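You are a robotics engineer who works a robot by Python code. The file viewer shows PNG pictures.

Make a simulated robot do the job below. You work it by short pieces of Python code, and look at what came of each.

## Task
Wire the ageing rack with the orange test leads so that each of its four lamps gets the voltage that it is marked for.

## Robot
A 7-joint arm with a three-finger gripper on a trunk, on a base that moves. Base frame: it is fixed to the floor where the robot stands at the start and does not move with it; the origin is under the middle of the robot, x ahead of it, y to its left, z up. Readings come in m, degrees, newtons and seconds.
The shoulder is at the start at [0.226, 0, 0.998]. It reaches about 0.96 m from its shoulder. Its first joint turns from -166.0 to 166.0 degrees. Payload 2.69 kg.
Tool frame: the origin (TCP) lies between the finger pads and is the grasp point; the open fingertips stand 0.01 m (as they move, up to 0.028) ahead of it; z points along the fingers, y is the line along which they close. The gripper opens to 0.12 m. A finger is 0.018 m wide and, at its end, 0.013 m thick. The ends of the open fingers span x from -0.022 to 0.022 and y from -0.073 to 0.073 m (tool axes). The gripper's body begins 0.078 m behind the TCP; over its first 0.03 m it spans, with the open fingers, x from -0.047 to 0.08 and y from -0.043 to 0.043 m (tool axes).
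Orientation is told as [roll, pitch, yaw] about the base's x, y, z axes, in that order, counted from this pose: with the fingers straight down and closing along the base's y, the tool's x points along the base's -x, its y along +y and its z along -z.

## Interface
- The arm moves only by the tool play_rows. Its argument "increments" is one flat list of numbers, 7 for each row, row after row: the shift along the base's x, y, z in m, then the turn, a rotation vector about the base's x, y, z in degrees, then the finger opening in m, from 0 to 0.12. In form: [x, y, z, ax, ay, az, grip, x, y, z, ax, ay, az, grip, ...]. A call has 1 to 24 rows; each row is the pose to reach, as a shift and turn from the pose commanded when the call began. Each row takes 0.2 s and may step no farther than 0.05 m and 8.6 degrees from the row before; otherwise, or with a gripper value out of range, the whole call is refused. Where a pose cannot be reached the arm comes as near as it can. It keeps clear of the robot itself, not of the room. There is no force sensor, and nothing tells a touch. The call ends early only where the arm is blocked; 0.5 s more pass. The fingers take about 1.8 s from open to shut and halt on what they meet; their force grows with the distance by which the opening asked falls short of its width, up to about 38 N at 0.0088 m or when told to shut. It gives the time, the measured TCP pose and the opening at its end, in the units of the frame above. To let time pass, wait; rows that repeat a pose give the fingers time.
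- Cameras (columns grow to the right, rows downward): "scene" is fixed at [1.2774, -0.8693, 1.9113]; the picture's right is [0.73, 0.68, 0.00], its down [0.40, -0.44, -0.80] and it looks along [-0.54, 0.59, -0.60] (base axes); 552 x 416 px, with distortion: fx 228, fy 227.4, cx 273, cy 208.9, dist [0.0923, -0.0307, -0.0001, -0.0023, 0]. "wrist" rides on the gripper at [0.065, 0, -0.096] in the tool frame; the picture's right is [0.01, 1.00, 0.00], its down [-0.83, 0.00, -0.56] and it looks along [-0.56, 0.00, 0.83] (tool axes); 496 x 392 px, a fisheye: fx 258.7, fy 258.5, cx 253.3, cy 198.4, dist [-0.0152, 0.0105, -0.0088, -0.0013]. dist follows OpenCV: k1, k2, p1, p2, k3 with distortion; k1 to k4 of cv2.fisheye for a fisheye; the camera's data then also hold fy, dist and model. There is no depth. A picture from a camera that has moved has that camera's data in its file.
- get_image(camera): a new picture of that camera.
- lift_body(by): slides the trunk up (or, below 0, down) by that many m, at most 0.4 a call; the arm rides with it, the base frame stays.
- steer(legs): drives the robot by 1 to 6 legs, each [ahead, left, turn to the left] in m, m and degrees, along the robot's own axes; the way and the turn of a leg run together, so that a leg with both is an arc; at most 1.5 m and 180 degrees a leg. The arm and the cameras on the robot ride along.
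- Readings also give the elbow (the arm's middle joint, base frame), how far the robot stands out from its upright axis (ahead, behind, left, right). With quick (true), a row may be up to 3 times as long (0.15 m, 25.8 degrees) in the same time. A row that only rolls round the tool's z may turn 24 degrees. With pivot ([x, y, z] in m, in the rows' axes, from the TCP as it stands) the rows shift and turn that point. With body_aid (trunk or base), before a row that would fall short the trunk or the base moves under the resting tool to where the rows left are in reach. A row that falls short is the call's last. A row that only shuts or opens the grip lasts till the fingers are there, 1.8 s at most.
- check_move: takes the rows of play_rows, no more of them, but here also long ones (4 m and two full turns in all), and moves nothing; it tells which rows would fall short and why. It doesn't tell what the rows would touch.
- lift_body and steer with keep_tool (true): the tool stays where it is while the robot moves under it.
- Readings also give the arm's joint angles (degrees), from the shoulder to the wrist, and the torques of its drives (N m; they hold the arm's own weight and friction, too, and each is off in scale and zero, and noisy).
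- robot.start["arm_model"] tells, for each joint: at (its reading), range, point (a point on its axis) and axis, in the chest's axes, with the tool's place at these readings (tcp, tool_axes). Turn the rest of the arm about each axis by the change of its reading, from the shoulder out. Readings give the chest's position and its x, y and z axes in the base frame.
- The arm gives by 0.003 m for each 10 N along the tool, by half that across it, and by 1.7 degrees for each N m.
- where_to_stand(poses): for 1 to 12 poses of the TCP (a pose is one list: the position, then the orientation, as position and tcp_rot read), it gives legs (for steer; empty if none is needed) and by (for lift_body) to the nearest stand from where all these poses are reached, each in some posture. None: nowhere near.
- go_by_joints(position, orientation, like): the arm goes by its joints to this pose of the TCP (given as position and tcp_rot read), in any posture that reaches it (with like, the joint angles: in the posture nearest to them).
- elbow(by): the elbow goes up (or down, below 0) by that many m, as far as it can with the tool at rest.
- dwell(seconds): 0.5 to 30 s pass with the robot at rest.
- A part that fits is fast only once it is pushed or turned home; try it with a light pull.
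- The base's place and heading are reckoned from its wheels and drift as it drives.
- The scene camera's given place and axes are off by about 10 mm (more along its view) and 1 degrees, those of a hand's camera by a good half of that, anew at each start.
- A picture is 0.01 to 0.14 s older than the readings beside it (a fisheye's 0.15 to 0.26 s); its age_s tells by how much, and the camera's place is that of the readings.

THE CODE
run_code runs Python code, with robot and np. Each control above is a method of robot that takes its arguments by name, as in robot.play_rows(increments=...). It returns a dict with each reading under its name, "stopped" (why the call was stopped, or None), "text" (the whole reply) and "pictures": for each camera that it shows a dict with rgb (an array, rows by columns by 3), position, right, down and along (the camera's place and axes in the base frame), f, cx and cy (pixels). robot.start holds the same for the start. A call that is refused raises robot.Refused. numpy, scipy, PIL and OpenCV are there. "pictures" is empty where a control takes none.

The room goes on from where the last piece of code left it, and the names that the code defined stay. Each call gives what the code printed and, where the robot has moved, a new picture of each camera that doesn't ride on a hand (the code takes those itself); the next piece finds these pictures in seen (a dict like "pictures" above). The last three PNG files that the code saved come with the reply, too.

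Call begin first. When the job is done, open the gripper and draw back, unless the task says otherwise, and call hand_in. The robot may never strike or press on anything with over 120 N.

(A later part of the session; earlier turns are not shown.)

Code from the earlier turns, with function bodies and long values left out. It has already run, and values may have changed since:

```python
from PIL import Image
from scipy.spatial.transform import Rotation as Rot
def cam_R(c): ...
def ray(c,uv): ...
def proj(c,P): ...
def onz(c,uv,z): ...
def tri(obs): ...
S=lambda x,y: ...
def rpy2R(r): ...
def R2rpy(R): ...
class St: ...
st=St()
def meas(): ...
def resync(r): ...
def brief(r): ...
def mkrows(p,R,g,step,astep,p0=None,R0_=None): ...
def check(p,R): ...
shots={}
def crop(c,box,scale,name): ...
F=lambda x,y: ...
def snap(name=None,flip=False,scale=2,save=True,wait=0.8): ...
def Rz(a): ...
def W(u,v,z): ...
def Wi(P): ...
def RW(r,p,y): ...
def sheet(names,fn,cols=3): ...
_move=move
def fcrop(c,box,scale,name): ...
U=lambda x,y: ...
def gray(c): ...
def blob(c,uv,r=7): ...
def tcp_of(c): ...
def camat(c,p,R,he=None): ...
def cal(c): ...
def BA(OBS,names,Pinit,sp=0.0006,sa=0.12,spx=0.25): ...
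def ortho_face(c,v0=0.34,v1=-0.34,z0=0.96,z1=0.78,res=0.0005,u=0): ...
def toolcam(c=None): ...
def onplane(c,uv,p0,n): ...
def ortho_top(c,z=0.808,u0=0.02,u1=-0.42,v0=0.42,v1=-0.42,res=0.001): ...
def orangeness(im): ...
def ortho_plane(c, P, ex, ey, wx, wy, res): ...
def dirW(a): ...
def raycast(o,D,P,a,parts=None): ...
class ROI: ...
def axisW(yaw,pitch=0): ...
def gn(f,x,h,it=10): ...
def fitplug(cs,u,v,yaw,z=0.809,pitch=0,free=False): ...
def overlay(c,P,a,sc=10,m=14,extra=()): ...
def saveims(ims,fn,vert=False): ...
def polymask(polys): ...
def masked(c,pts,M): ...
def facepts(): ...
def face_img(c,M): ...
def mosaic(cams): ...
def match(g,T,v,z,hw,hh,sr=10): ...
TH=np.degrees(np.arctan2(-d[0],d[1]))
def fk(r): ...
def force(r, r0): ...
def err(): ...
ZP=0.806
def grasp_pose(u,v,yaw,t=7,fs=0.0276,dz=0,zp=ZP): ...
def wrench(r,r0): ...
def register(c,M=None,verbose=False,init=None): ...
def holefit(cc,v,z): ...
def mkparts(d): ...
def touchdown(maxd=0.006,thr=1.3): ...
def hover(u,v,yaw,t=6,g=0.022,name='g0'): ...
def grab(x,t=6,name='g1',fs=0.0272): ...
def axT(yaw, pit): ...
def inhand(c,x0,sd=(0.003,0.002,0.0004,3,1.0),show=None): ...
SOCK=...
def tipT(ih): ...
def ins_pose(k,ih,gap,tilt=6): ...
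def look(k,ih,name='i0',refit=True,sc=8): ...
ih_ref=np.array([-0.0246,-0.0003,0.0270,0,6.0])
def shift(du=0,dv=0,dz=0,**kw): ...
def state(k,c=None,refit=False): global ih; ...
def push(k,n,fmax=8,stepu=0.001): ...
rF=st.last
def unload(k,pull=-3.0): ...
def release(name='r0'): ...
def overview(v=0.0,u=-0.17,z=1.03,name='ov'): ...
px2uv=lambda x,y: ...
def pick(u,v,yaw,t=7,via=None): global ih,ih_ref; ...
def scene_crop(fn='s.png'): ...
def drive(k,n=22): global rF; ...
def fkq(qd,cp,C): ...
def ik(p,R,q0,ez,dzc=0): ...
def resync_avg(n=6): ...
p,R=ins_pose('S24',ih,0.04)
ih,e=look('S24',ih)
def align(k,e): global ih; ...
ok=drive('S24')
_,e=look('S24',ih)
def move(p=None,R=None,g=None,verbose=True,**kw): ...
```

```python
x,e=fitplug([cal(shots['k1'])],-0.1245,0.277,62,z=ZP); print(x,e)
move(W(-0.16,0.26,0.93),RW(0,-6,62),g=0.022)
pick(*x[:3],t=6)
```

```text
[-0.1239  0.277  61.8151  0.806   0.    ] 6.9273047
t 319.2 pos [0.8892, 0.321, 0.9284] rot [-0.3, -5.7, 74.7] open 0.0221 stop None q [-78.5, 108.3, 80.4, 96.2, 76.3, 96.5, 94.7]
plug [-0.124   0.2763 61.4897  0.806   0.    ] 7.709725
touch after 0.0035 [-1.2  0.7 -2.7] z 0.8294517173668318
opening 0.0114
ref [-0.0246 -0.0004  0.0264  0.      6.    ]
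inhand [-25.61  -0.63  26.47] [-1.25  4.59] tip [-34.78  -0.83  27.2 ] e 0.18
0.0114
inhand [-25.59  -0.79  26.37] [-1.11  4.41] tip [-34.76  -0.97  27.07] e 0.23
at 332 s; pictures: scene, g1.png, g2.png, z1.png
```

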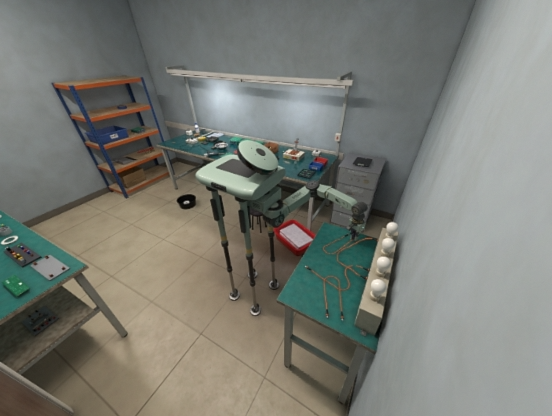

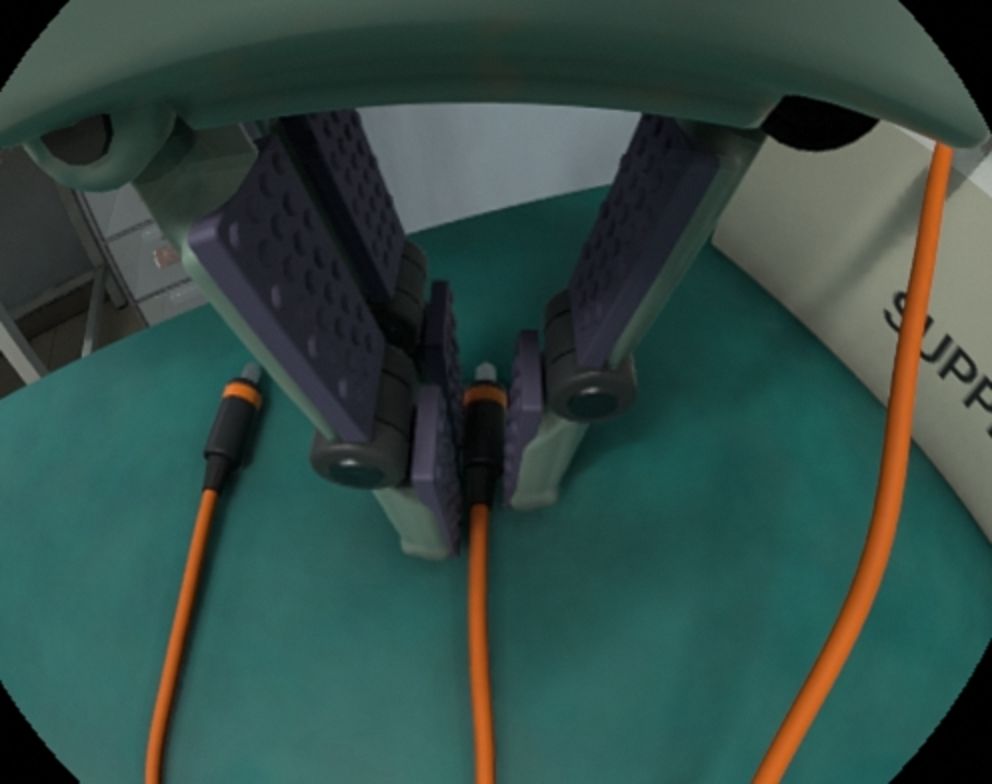

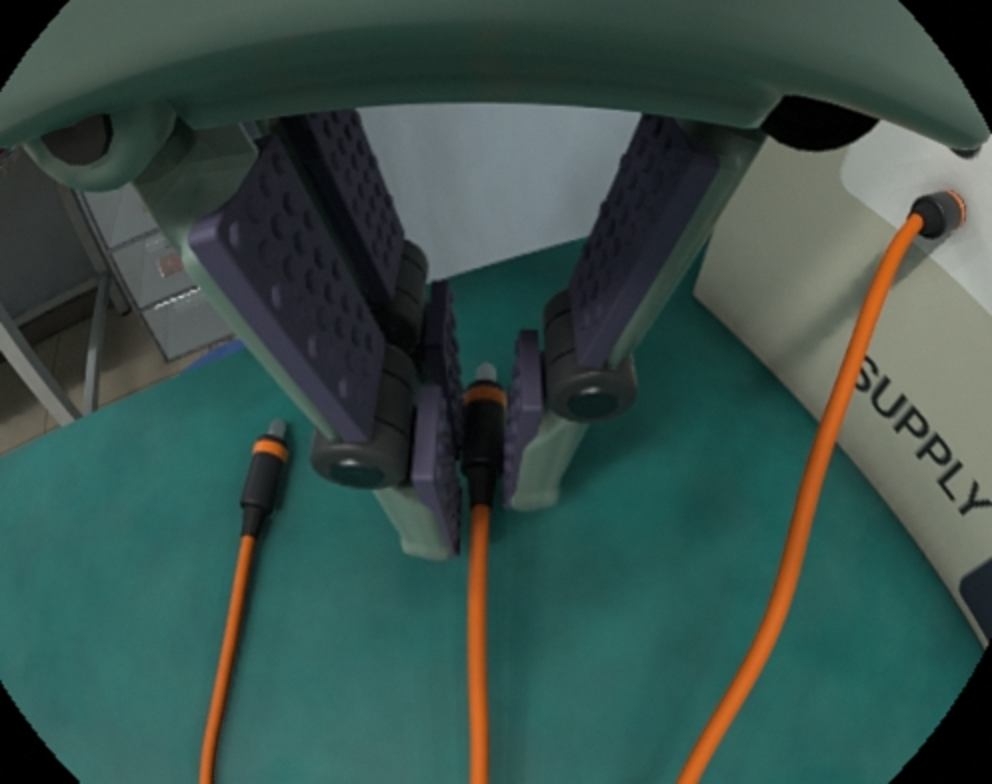

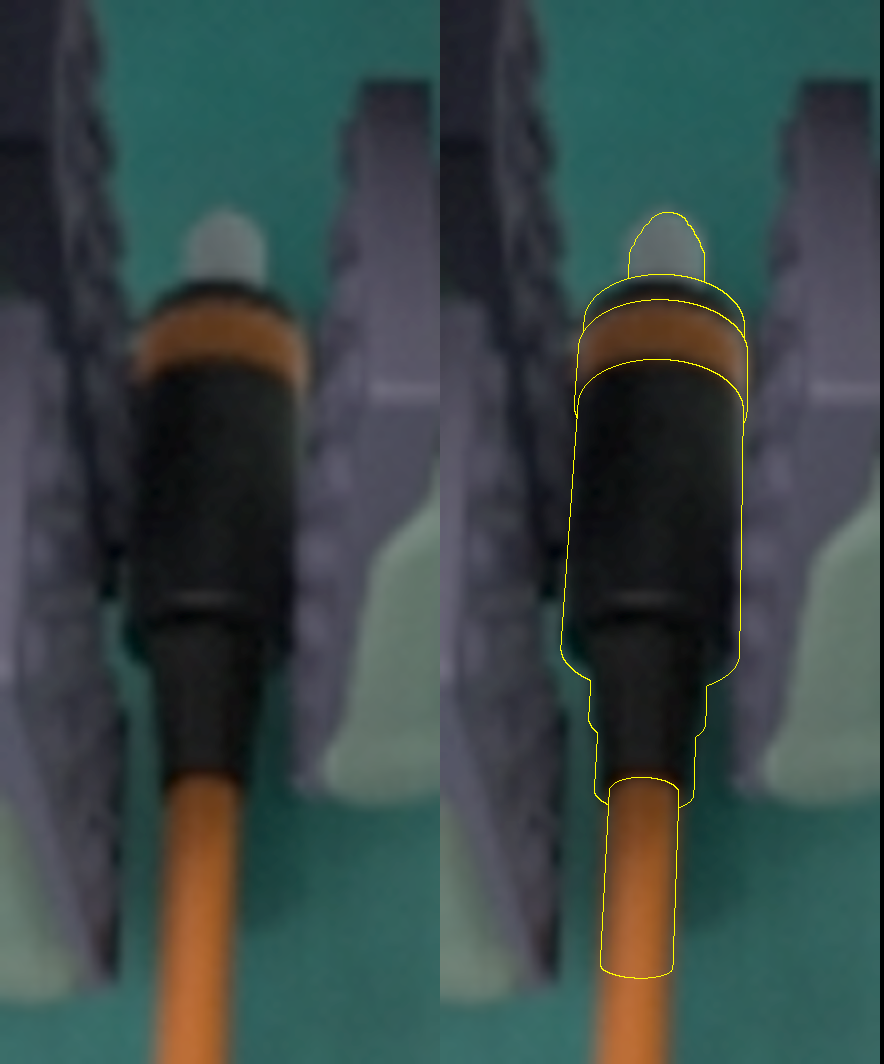

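```python
ih_ref[2]=0.0271; ih=inhand(shots['g2'],ih_ref)
move(W(-0.155,0.235,0.915),RW(0,-6,55),step=0.012,astep=4,verbose=False)
move(W(-0.15,0.16,0.925),RW(0,-6,30),step=0.012,astep=4,verbose=False)
move(W(-0.115,0.10,0.895),RW(0,-6,0),step=0.012,astep=4,verbose=False)
p,R=ins_pose('S12',ih,0.04); move(p+[0,0,0.008],R,step=0.012,astep=4,verbose=False)
move(*ins_pose('S12',ih,0.015),step=0.01)
ih,e=look('S12',ih); scene_crop()
```

```text
inhand [-25.99  -0.76  27.06] [-1.08  4.51] tip [-35.16  -0.93  27.78] e 0.23
t 340.7 pos [1.0292, 0.1822, 0.8556] rot [-0.4, -6.1, 13.6] open 0.0114 stop None q [-54.9, 99.5, 84.8, 88.6, 84.1, 90.4, 141.3]
reg n 21 rms 0.29 tcp [-54.27  96.61 856.2 ] -cmd [-1.39  0.39 -0.06] [-0.37 -0.04  0.2 ] -read [-0.73  0.23  0.22]
inhand [-26.03  -0.5   27.06] [-0.63  4.18] tip [-35.2   -0.6   27.73] e 0.24
tip-socket mm [-16.34   0.7    0.02] yaw 0.7 pitch 1.9
at 341 s; pictures: scene, i0.png, z1.png, s.png
```

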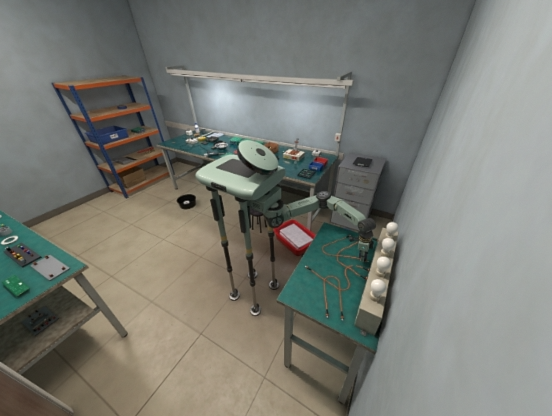

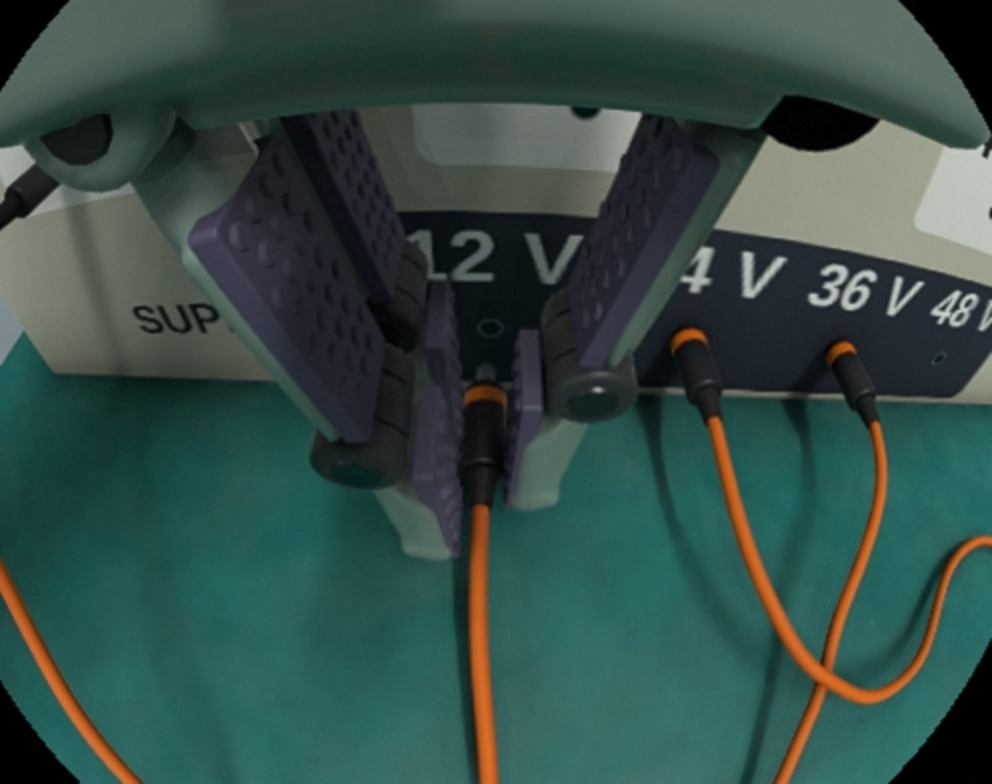

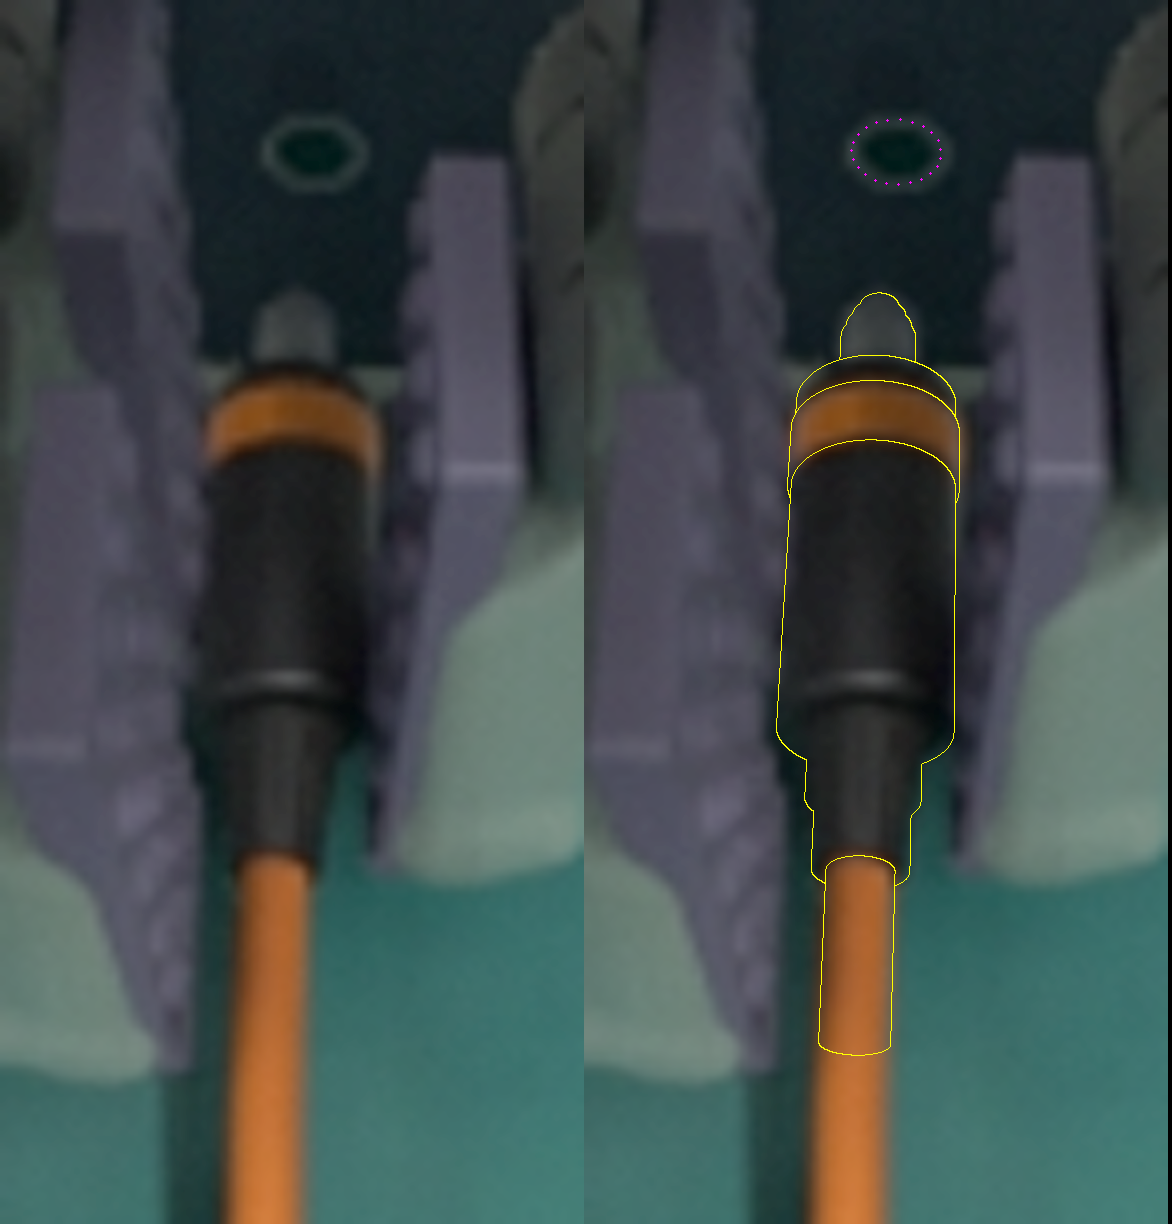

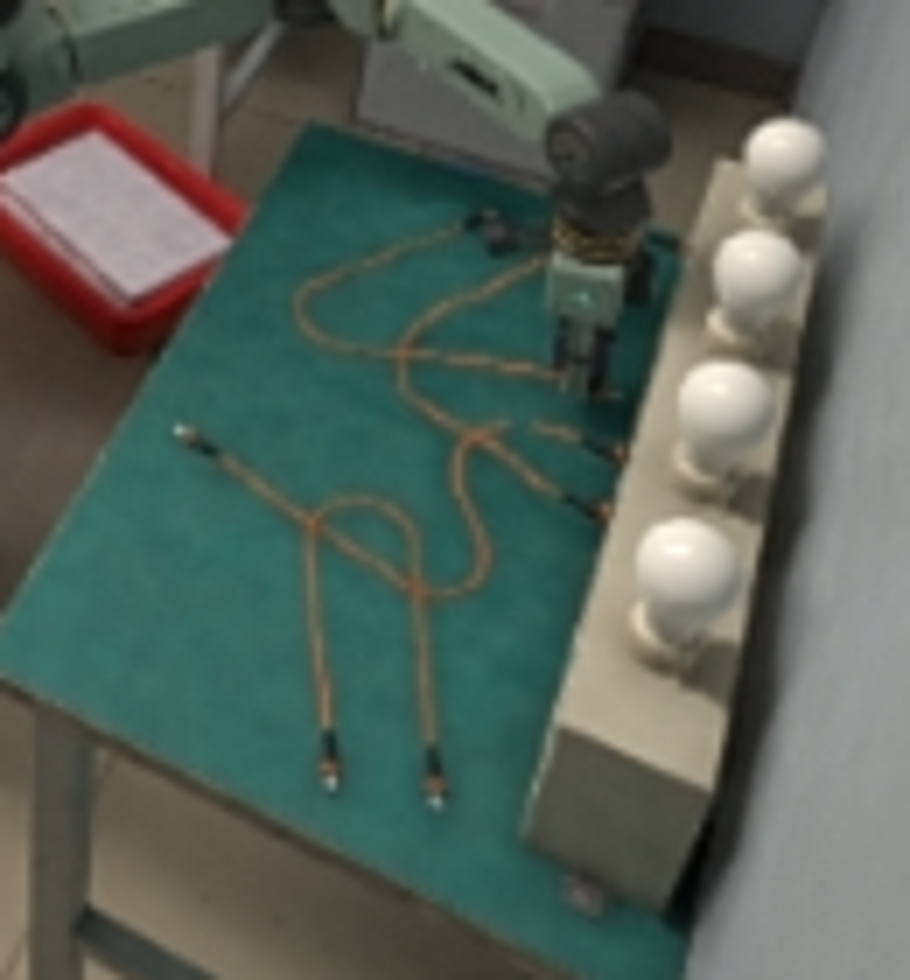

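```python
e=align('S12',e); ok=drive('S12'); print(ok)
_,e=look('S12',ih)
```

```text
reg n 20 rms 0.07 tcp [-40.85  95.4  856.15] -cmd [-1.31 -0.12 -0.09] [-0.34 -0.11  0.24] -read [-0.55 -1.05 -0.42]
inhand [-25.82  -0.5   26.84] [-0.64  4.47] tip [-34.99  -0.61  27.56] e 0.25
tip-socket mm [-3.12 -0.48  0.17] yaw 0.7 pitch 1.6
reg n 18 rms 0.05 tcp [-40.02  95.98 856.08] -cmd [-1.1   0.13 -0.03] [-0.36 -0.14  0.21] -read [ 0.43 -0.77 -0.22]
inhand [-26.13  -0.53  27.17] [-0.66  4.04] tip [-35.3   -0.64  27.82] e 0.25
tip-socket mm [-1.94  0.06 -0.1 ] yaw 0.7 pitch 2.1
0 tip [-0.2   1.06 -0.19] F [-0.3  0.3  0. ] 0.0114
1 tip [ 0.3   0.18 -0.21] F [-0.4  0.3  0.2] 0.0114
2 tip [ 0.96  0.25 -0.37] F [0.6 1.1 0.7] 0.0114
3 tip [ 1.63  0.23 -0.36] F [ 5.2 -0.3  0.7] 0.0114
4 tip [ 2.07  0.23 -0.33] F [6.9 0.4 0.8] 0.0114
5 tip [ 2.5   0.21 -0.33] F [ 9.1 -0.6  0.7] 0.0114
6 tip [ 3.04  0.24 -0.32] F [11.6 -0.2  0.8] 0.0114
7 tip [ 3.54  0.23 -0.3 ] F [14.4  0.8  0.8] 0.0114
8 tip [ 3.55  0.24 -0.3 ] F [14.6  0.8  1. ] 0.0114
9 tip [ 4.33  0.21 -0.27] F [17.6 -0.   0.9] 0.0114
10 tip [ 4.54  0.25 -0.25] F [19.7 -0.1  2.3] 0.0114
False
reg n 20 rms 0.05 tcp [-34.23  96.63 854.8 ] -cmd [-6.3   0.77 -1.32] [-0.4  -1.84 -0.45] -read [ 0.35 -0.69 -0.94]
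inhand [-25.93  -0.77  27.29] [-1.31  5.06] tip [-35.09  -0.98  28.1 ] e 0.23
tip-socket mm [ 4.38 -0.1  -0.55] yaw -0.7 pitch 2.8
at 356 s; pictures: scene, i0.png, z1.png
```

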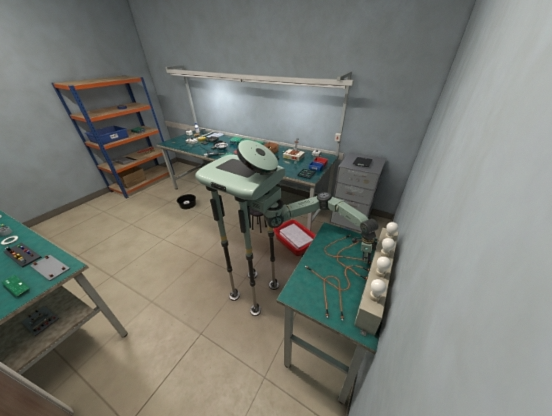

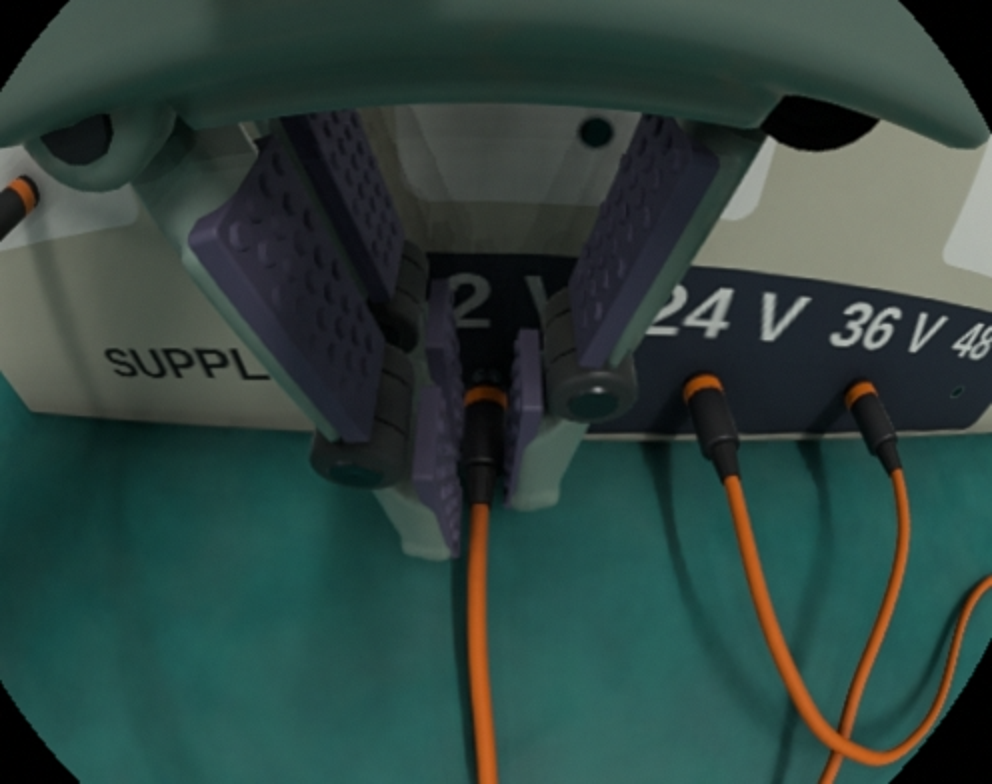

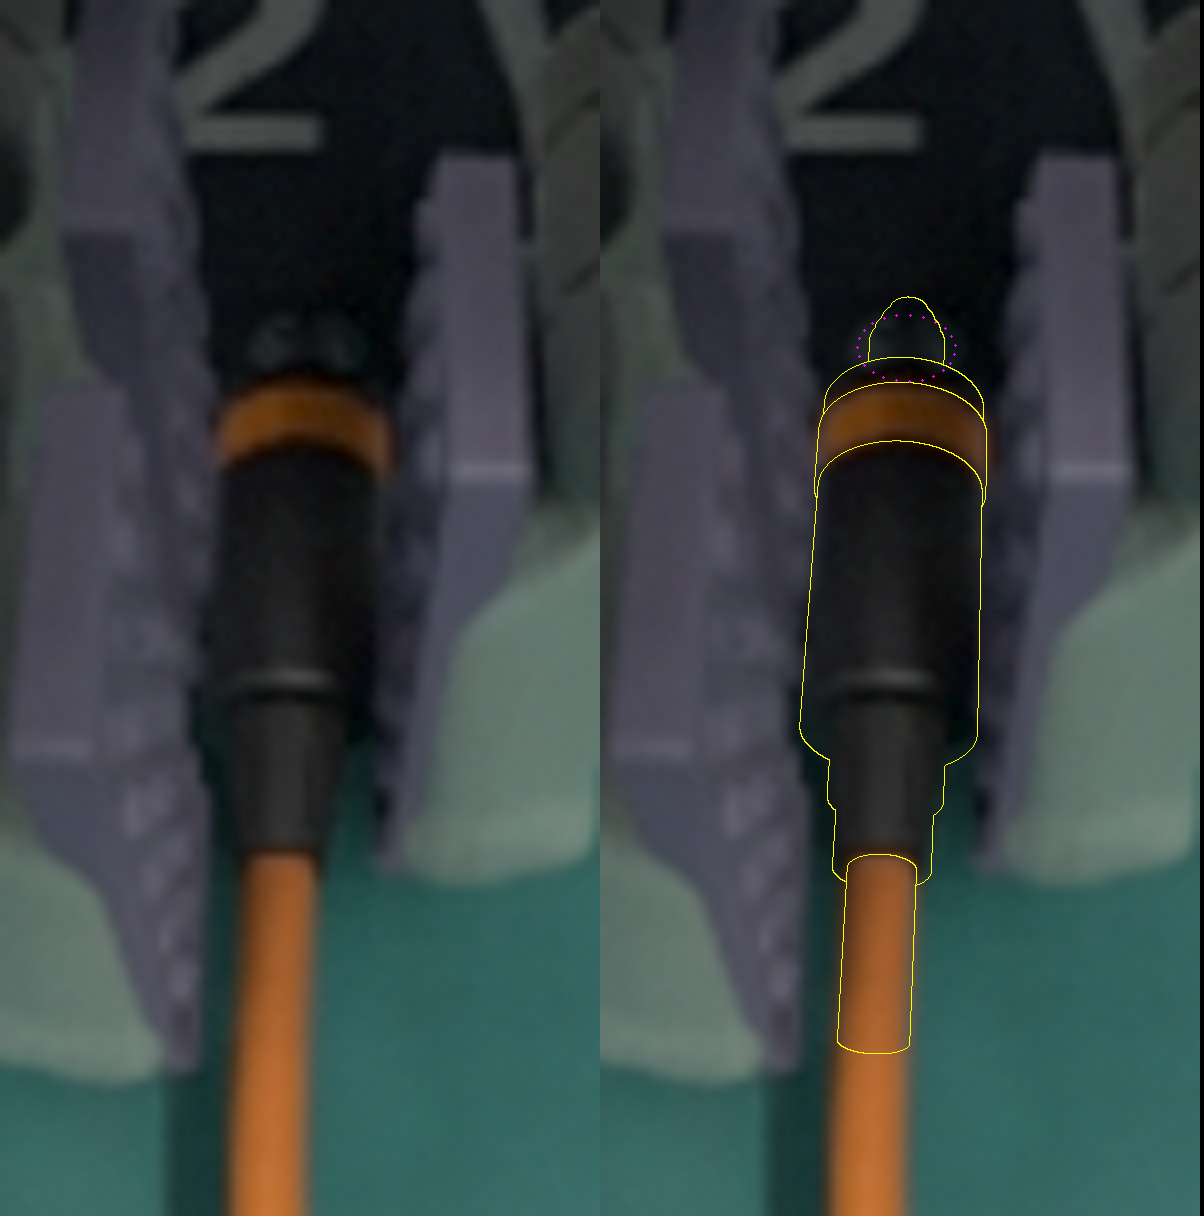

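```python
rC=st.last; print(np.array(rC['joint torques'])-rF['joint torques'],wrench(rC,rF)); scene_crop('s1.png')
for i in range(8):
    shift(-0.001); e_,c=state('S12'); f=force(st.last,rF); p,R=register(c)['T']
    print('tip',np.round(e_,2),'F',np.round(f,1),'dq',np.round(np.array(st.last['joint torques'])-rF['joint torques'],2),'pitch',np.round(Rot.from_matrix(R@st.R.T).as_rotvec(degrees=True)@Rz(TH),2))
    if f[0]<0.5: break
s=robot.get_image(camera='scene')['pictures']['scene']; Image.fromarray(s['rgb']).crop((345,210,405,275)).resize((960,1040),Image.BICUBIC).save('s.png')
```

```text
[ 1.15  3.57 -2.36 -3.52  2.47 -4.63 -0.23] (array([17.3, -0.5, -0.4]), array([-0.54, -1.17,  0.17]))
tip [ 4.56  0.24 -0.25] F [17.7 -0.5  2.2] dq [ 1.4   3.25 -2.15 -3.04  2.05 -4.22 -0.21] pitch [-0.4  -1.88 -0.35]
tip [ 4.56  0.24 -0.25] F [13.4  0.1  2.2] dq [ 0.92  2.75 -1.76 -2.7   1.58 -2.95 -0.18] pitch [-0.4  -1.88 -0.34]
tip [ 4.57  0.25 -0.27] F [10.2 -0.5  2.6] dq [ 1.06  2.45 -1.72 -1.87  1.09 -2.39 -0.15] pitch [-0.41 -1.89 -0.25]
tip [ 4.43  0.23 -0.27] F [7.  0.3 2.1] dq [ 0.49  1.93 -1.16 -1.71  0.78 -1.38 -0.14] pitch [-0.4  -1.74 -0.28]
tip [ 4.01  0.26 -0.27] F [6.2 0.4 2.4] dq [ 0.29  2.03 -1.16 -1.45  0.79 -1.32 -0.14] pitch [-0.4  -1.58 -0.22]
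tip [ 2.62  0.28 -0.32] F [5.3 1.  1.7] dq [-0.2   1.6  -0.75 -1.33  0.82 -1.11 -0.11] pitch [-0.38 -0.92 -0.13]
tip [ 2.27  0.28 -0.3 ] F [4.7 1.4 2.1] dq [-0.52  1.75 -0.84 -1.34  0.9  -0.93 -0.14] pitch [-0.37 -0.74 -0.17]
tip [ 1.4   0.33 -0.31] F [2.8 1.  2. ] dq [-0.36  1.53 -0.6  -0.88  0.57 -0.59 -0.08] pitch [-0.39 -0.34 -0.06]
at 363 s; pictures: scene, s1.png, s.png
```

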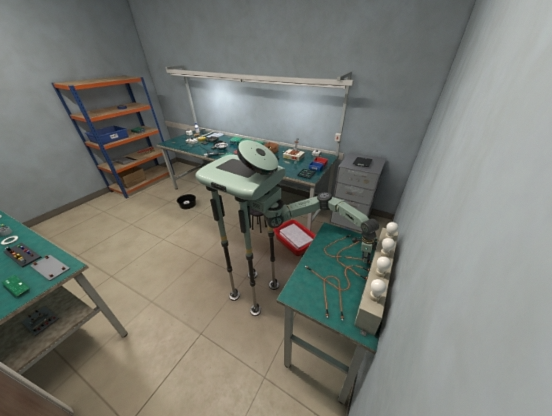

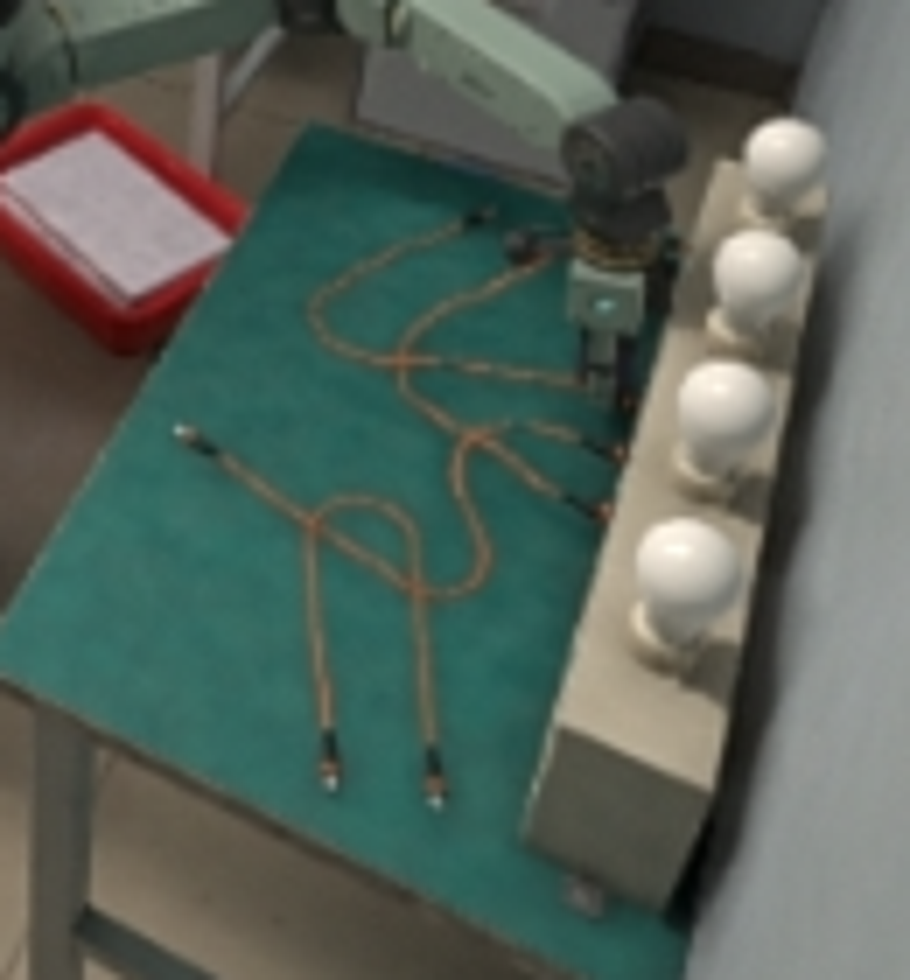

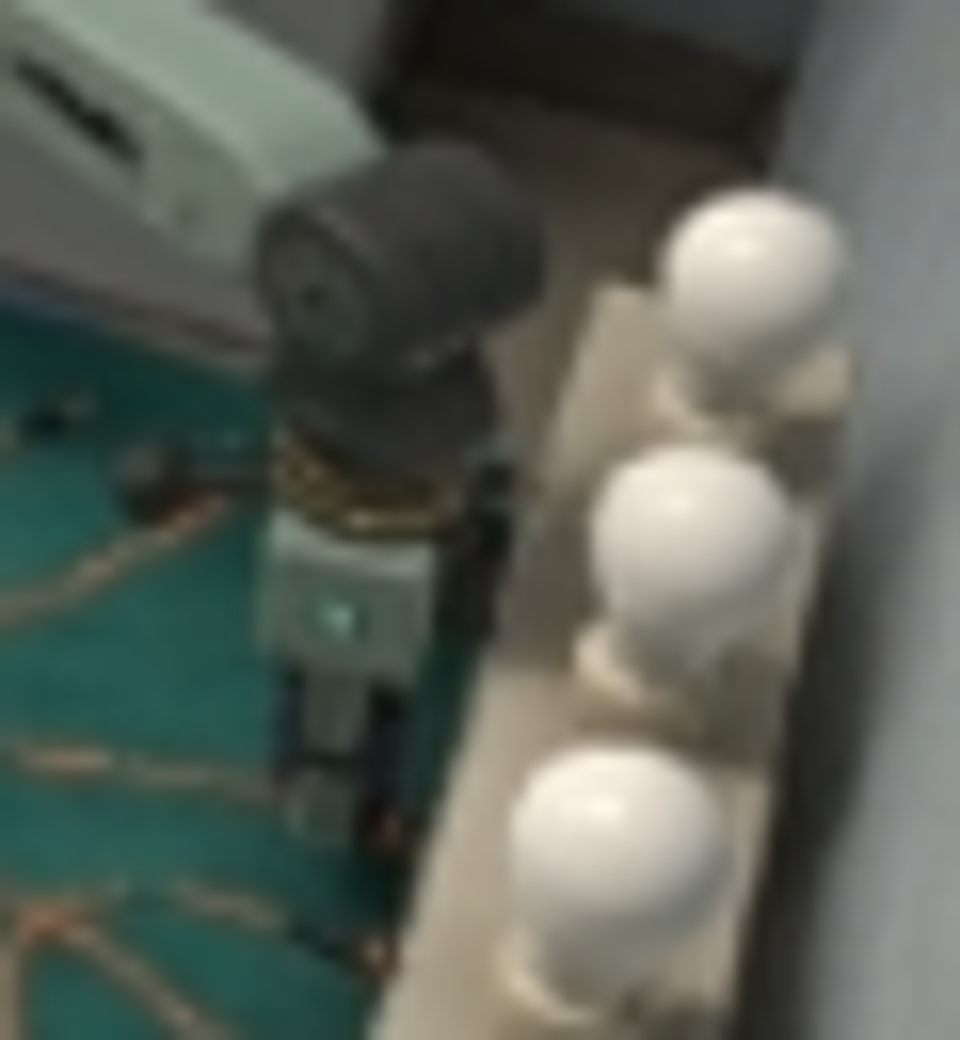

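```python
def report(k,tag=''):
    global ih
    c=snap(wait=0.5); cc=register(c); p,R=cc['T']; f=force(st.last,rF)
    import io,contextlib
    with contextlib.redirect_stdout(io.StringIO()): y=inhand(c,ih_ref,sd=(0.003,0.002,0.0005,3,2.0))
    tip=(Wi(p+R@tipT(ih))-[0,*SOCK[k]])*1000
    print(tag,'tip',np.round(tip,1),'tcp',np.round(Wi(p)*1000,1),'F',np.round(f,1),'dpitch',np.round((Rot.from_matrix(R@st.R.T).as_rotvec(degrees=True)@Rz(TH))[1],2),'ih',np.round(y[[0,2]]*1000,1),np.round(y[4],1))
    return tip,f
def tilt_about_tip(d):
    tip=st.p+st.R@tipT(ih); R=Rot.from_rotvec(-dirW(90)*d,degrees=True).as_matrix()@st.R
    move(tip-R@tipT(ih),R,astep=0.8,verbose=False)
tilt_about_tip(2.5); report('S12','tilted')
for i,(du,dz) in enumerate([(1,0),(1,0.3),(1,0.5),(1,0.7),(1,0.7),(0.5,0.7)]):
    shift(du/1000,0,dz/1000); tip,f=report('S12',i)
    if np.linalg.norm(f)>14: break
```

```text
tilted tip [ 1.6  0.3 -0.3] tcp [-37.2  96.3 854.7] F [0.2 0.2 0. ] dpitch 0.5 ih [-26.   27.3] 5.0
0 tip [ 2.4  0.2 -0.3] tcp [-36.4  96.2 854.6] F [ 2.5 -0.7 -0. ] dpitch 0.5 ih [-26.   27.4] 5.0
1 tip [ 3.   0.2 -0.3] tcp [-35.8  96.1 854.7] F [ 3.4 -0.8 -0.2] dpitch 0.58 ih [-26.1  27.5] 4.6
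2 tip [ 3.3  0.2 -0.3] tcp [-35.5  96.2 854.7] F [ 3.8 -0.7 -0.3] dpitch 0.61 ih [-25.9  27.3] 5.1
3 tip [ 3.5  0.2 -0.3] tcp [-35.3  96.2 854.6] F [ 5.3 -0.8  1.8] dpitch 0.47 ih [-26.3  27.6] 4.2
4 tip [ 4.5  0.2 -0.3] tcp [-34.3  96.2 854.7] F [ 6.1 -1.   1.5] dpitch 0.52 ih [-25.9  27.2] 4.9
5 tip [ 4.8  0.2 -0.2] tcp [-34.1  96.3 854.7] F [6.8 0.1 3.2] dpitch 0.43 ih [-26.3  27.6] 4.3
at 371 s; pictures: scene
```

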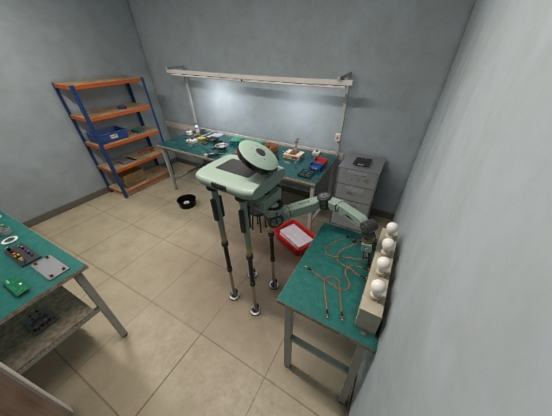

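```python
for i,(du,dz) in enumerate([(0,0.8),(0,0.8),(0.5,0.6),(0.5,0.5)]):
    shift(du/1000,0,dz/1000); tip,f=report('S12',i)
    if np.linalg.norm(f)>14 or tip[2]>1.8: break
```

```text
0 tip [4.9 0.4 1.2] tcp [-33.8  96.5 856.4] F [6.5 0.6 3.9] dpitch 0.77 ih [-25.8  28.2] 8.1
1 tip [4.9 0.4 1.3] tcp [-33.8  96.4 856.3] F [ 5.  -0.   3.3] dpitch 0.69 ih [-25.2  27.6] 9.0
2 tip [5.3 0.4 1.8] tcp [-33.4  96.3 857.1] F [ 8.1 -0.5  3.9] dpitch 0.92 ih [-25.1  27.9] 10.0
at 373 s; pictures: scene
```

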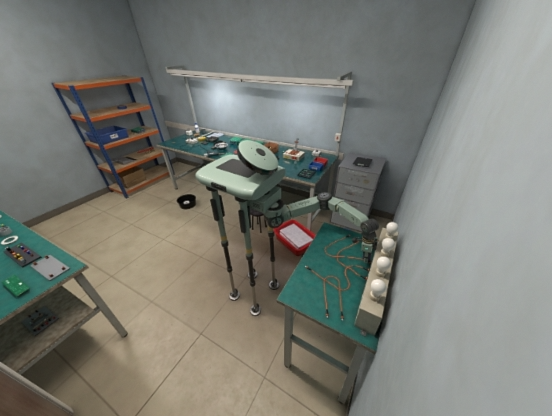

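```python
shift(0,0,-0.0012); report('S12','eased')
for i in range(12):
    shift(0.001); tip,f=report('S12',i)
    if np.linalg.norm(f)>18.5: break
_,e=look('S12',ih)
```

```text
eased tip [5.5 0.4 1.8] tcp [-33.2  96.3 857. ] F [ 9.  -0.9  1.7] dpitch 0.78 ih [-25.3  28.2] 9.8
0 tip [6.1 0.3 1.8] tcp [-32.7  96.3 857. ] F [10.  -0.9  1.7] dpitch 0.79 ih [-25.2  28. ] 9.8
1 tip [6.3 0.3 1.8] tcp [-32.4  96.3 857. ] F [11.5 -0.4  1.5] dpitch 0.84 ih [-25.1  27.9] 10.3
2 tip [8.7 0.3 1.7] tcp [-30.1  96.3 856.9] F [ 9.2 -1.   1.9] dpitch 0.81 ih [-25.3  28.1] 9.9
3 tip [8.7 0.3 1.7] tcp [-30.   96.3 856.9] F [ 9.  -1.2  1.9] dpitch 0.81 ih [-25.1  27.9] 10.2
4 tip [9.7 0.3 1.7] tcp [-29.1  96.3 856.8] F [ 9.1 -0.8  1.9] dpitch 0.72 ih [-25.2  28. ] 10.0
5 tip [10.1  0.3  1.7] tcp [-28.6  96.3 856.8] F [11.1 -0.8  3.3] dpitch 0.81 ih [-25.2  28. ] 10.0
6 tip [10.1  0.3  1.7] tcp [-28.5  96.3 857. ] F [16.9 -1.3  3.1] dpitch 1.11 ih [-25.2  28. ] 9.7
7 tip [10.2  0.3  1.6] tcp [-28.4  96.4 857.1] F [19.8 -0.8  3.2] dpitch 1.22 ih [-25.1  28.1] 10.2
reg n 23 rms 0.15 tcp [-28.38  96.35 857.07] -cmd [-5.44  0.49 -1.27] [-0.3   1.24 -0.  ] -read [-0.55 -1.03  0.03]
inhand [-25.5   -0.82  28.28] [-1.52  9.15] tip [-34.58  -1.06  29.74] e 0.27
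tip-socket mm [ 9.7  -0.14 -0.36] yaw -0.4 pitch -1.9
at 383 s; pictures: scene, i0.png, z1.png
```

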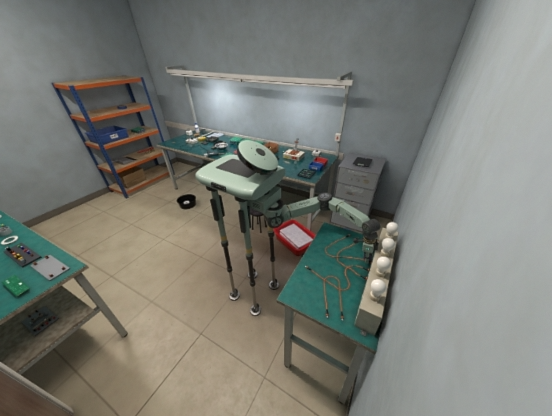

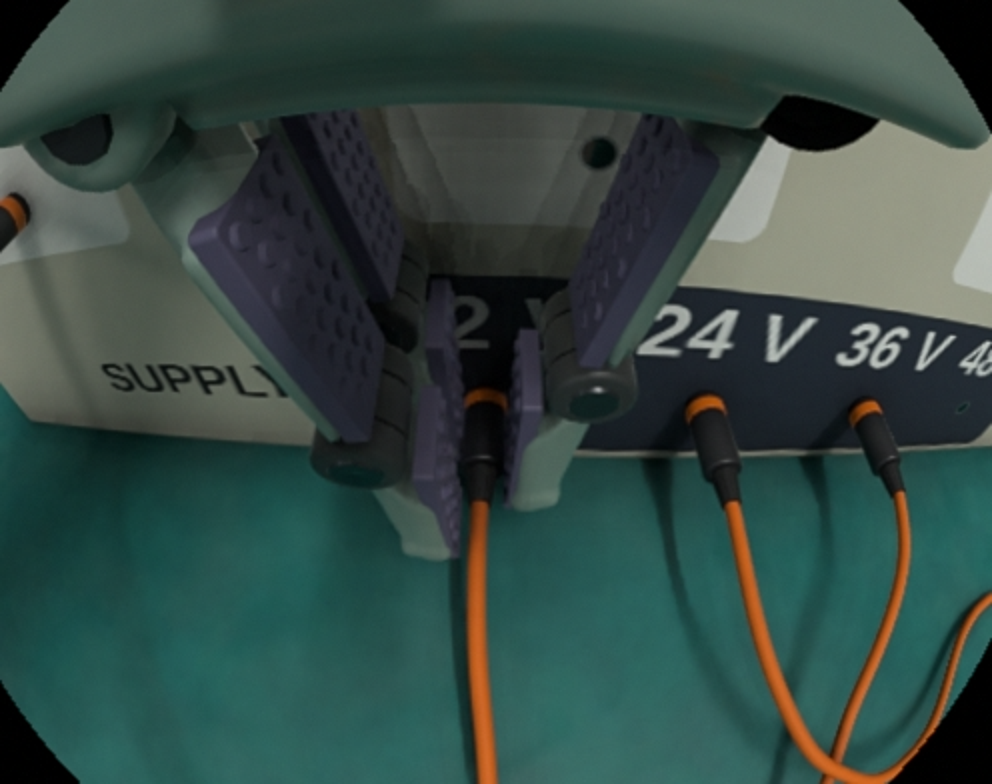

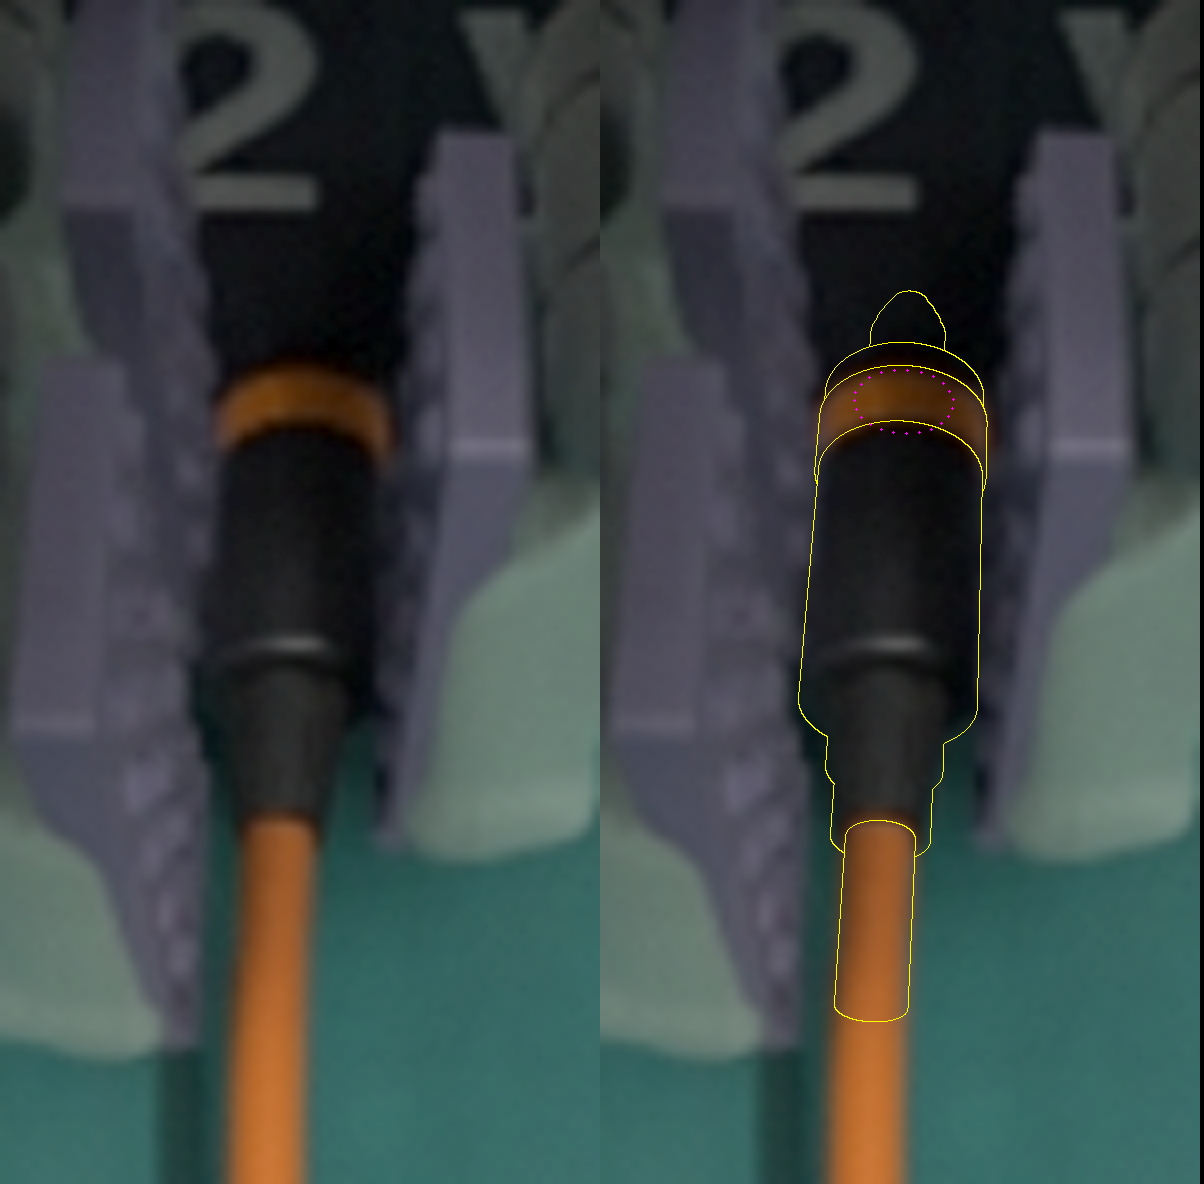

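```python
shift(0,0,-0.001); unload('S12',pull=-2.0); c=release(); c=overview(v=0.17,u=-0.19)
```

```text
back 0 tip [10.17  0.32  1.66] F [17.8 -1.6  0.1]
back 1 tip [10.18  0.3   1.68] F [13.2 -1.  -0.1]
back 2 tip [10.18  0.29  1.68] F [ 9.7 -1.6  0.1]
back 3 tip [10.17  0.29  1.68] F [ 5.1 -0.6  1.7]
back 4 tip [10.15  0.27  1.7 ] F [3.2 0.7 2. ]
back 5 tip [10.12  0.29  1.71] F [0.6 0.5 2.7]
back 6 tip [10.12  0.29  1.71] F [0.6 0.6 3. ]
back 7 tip [10.12  0.29  1.73] F [-2.5 -0.5  2.7]
rest tip [10.12  0.29  1.73] F [ 0.1 -0.2  2.4]
at 399 s; pictures: scene, r0.png, ov.png, top.png
```

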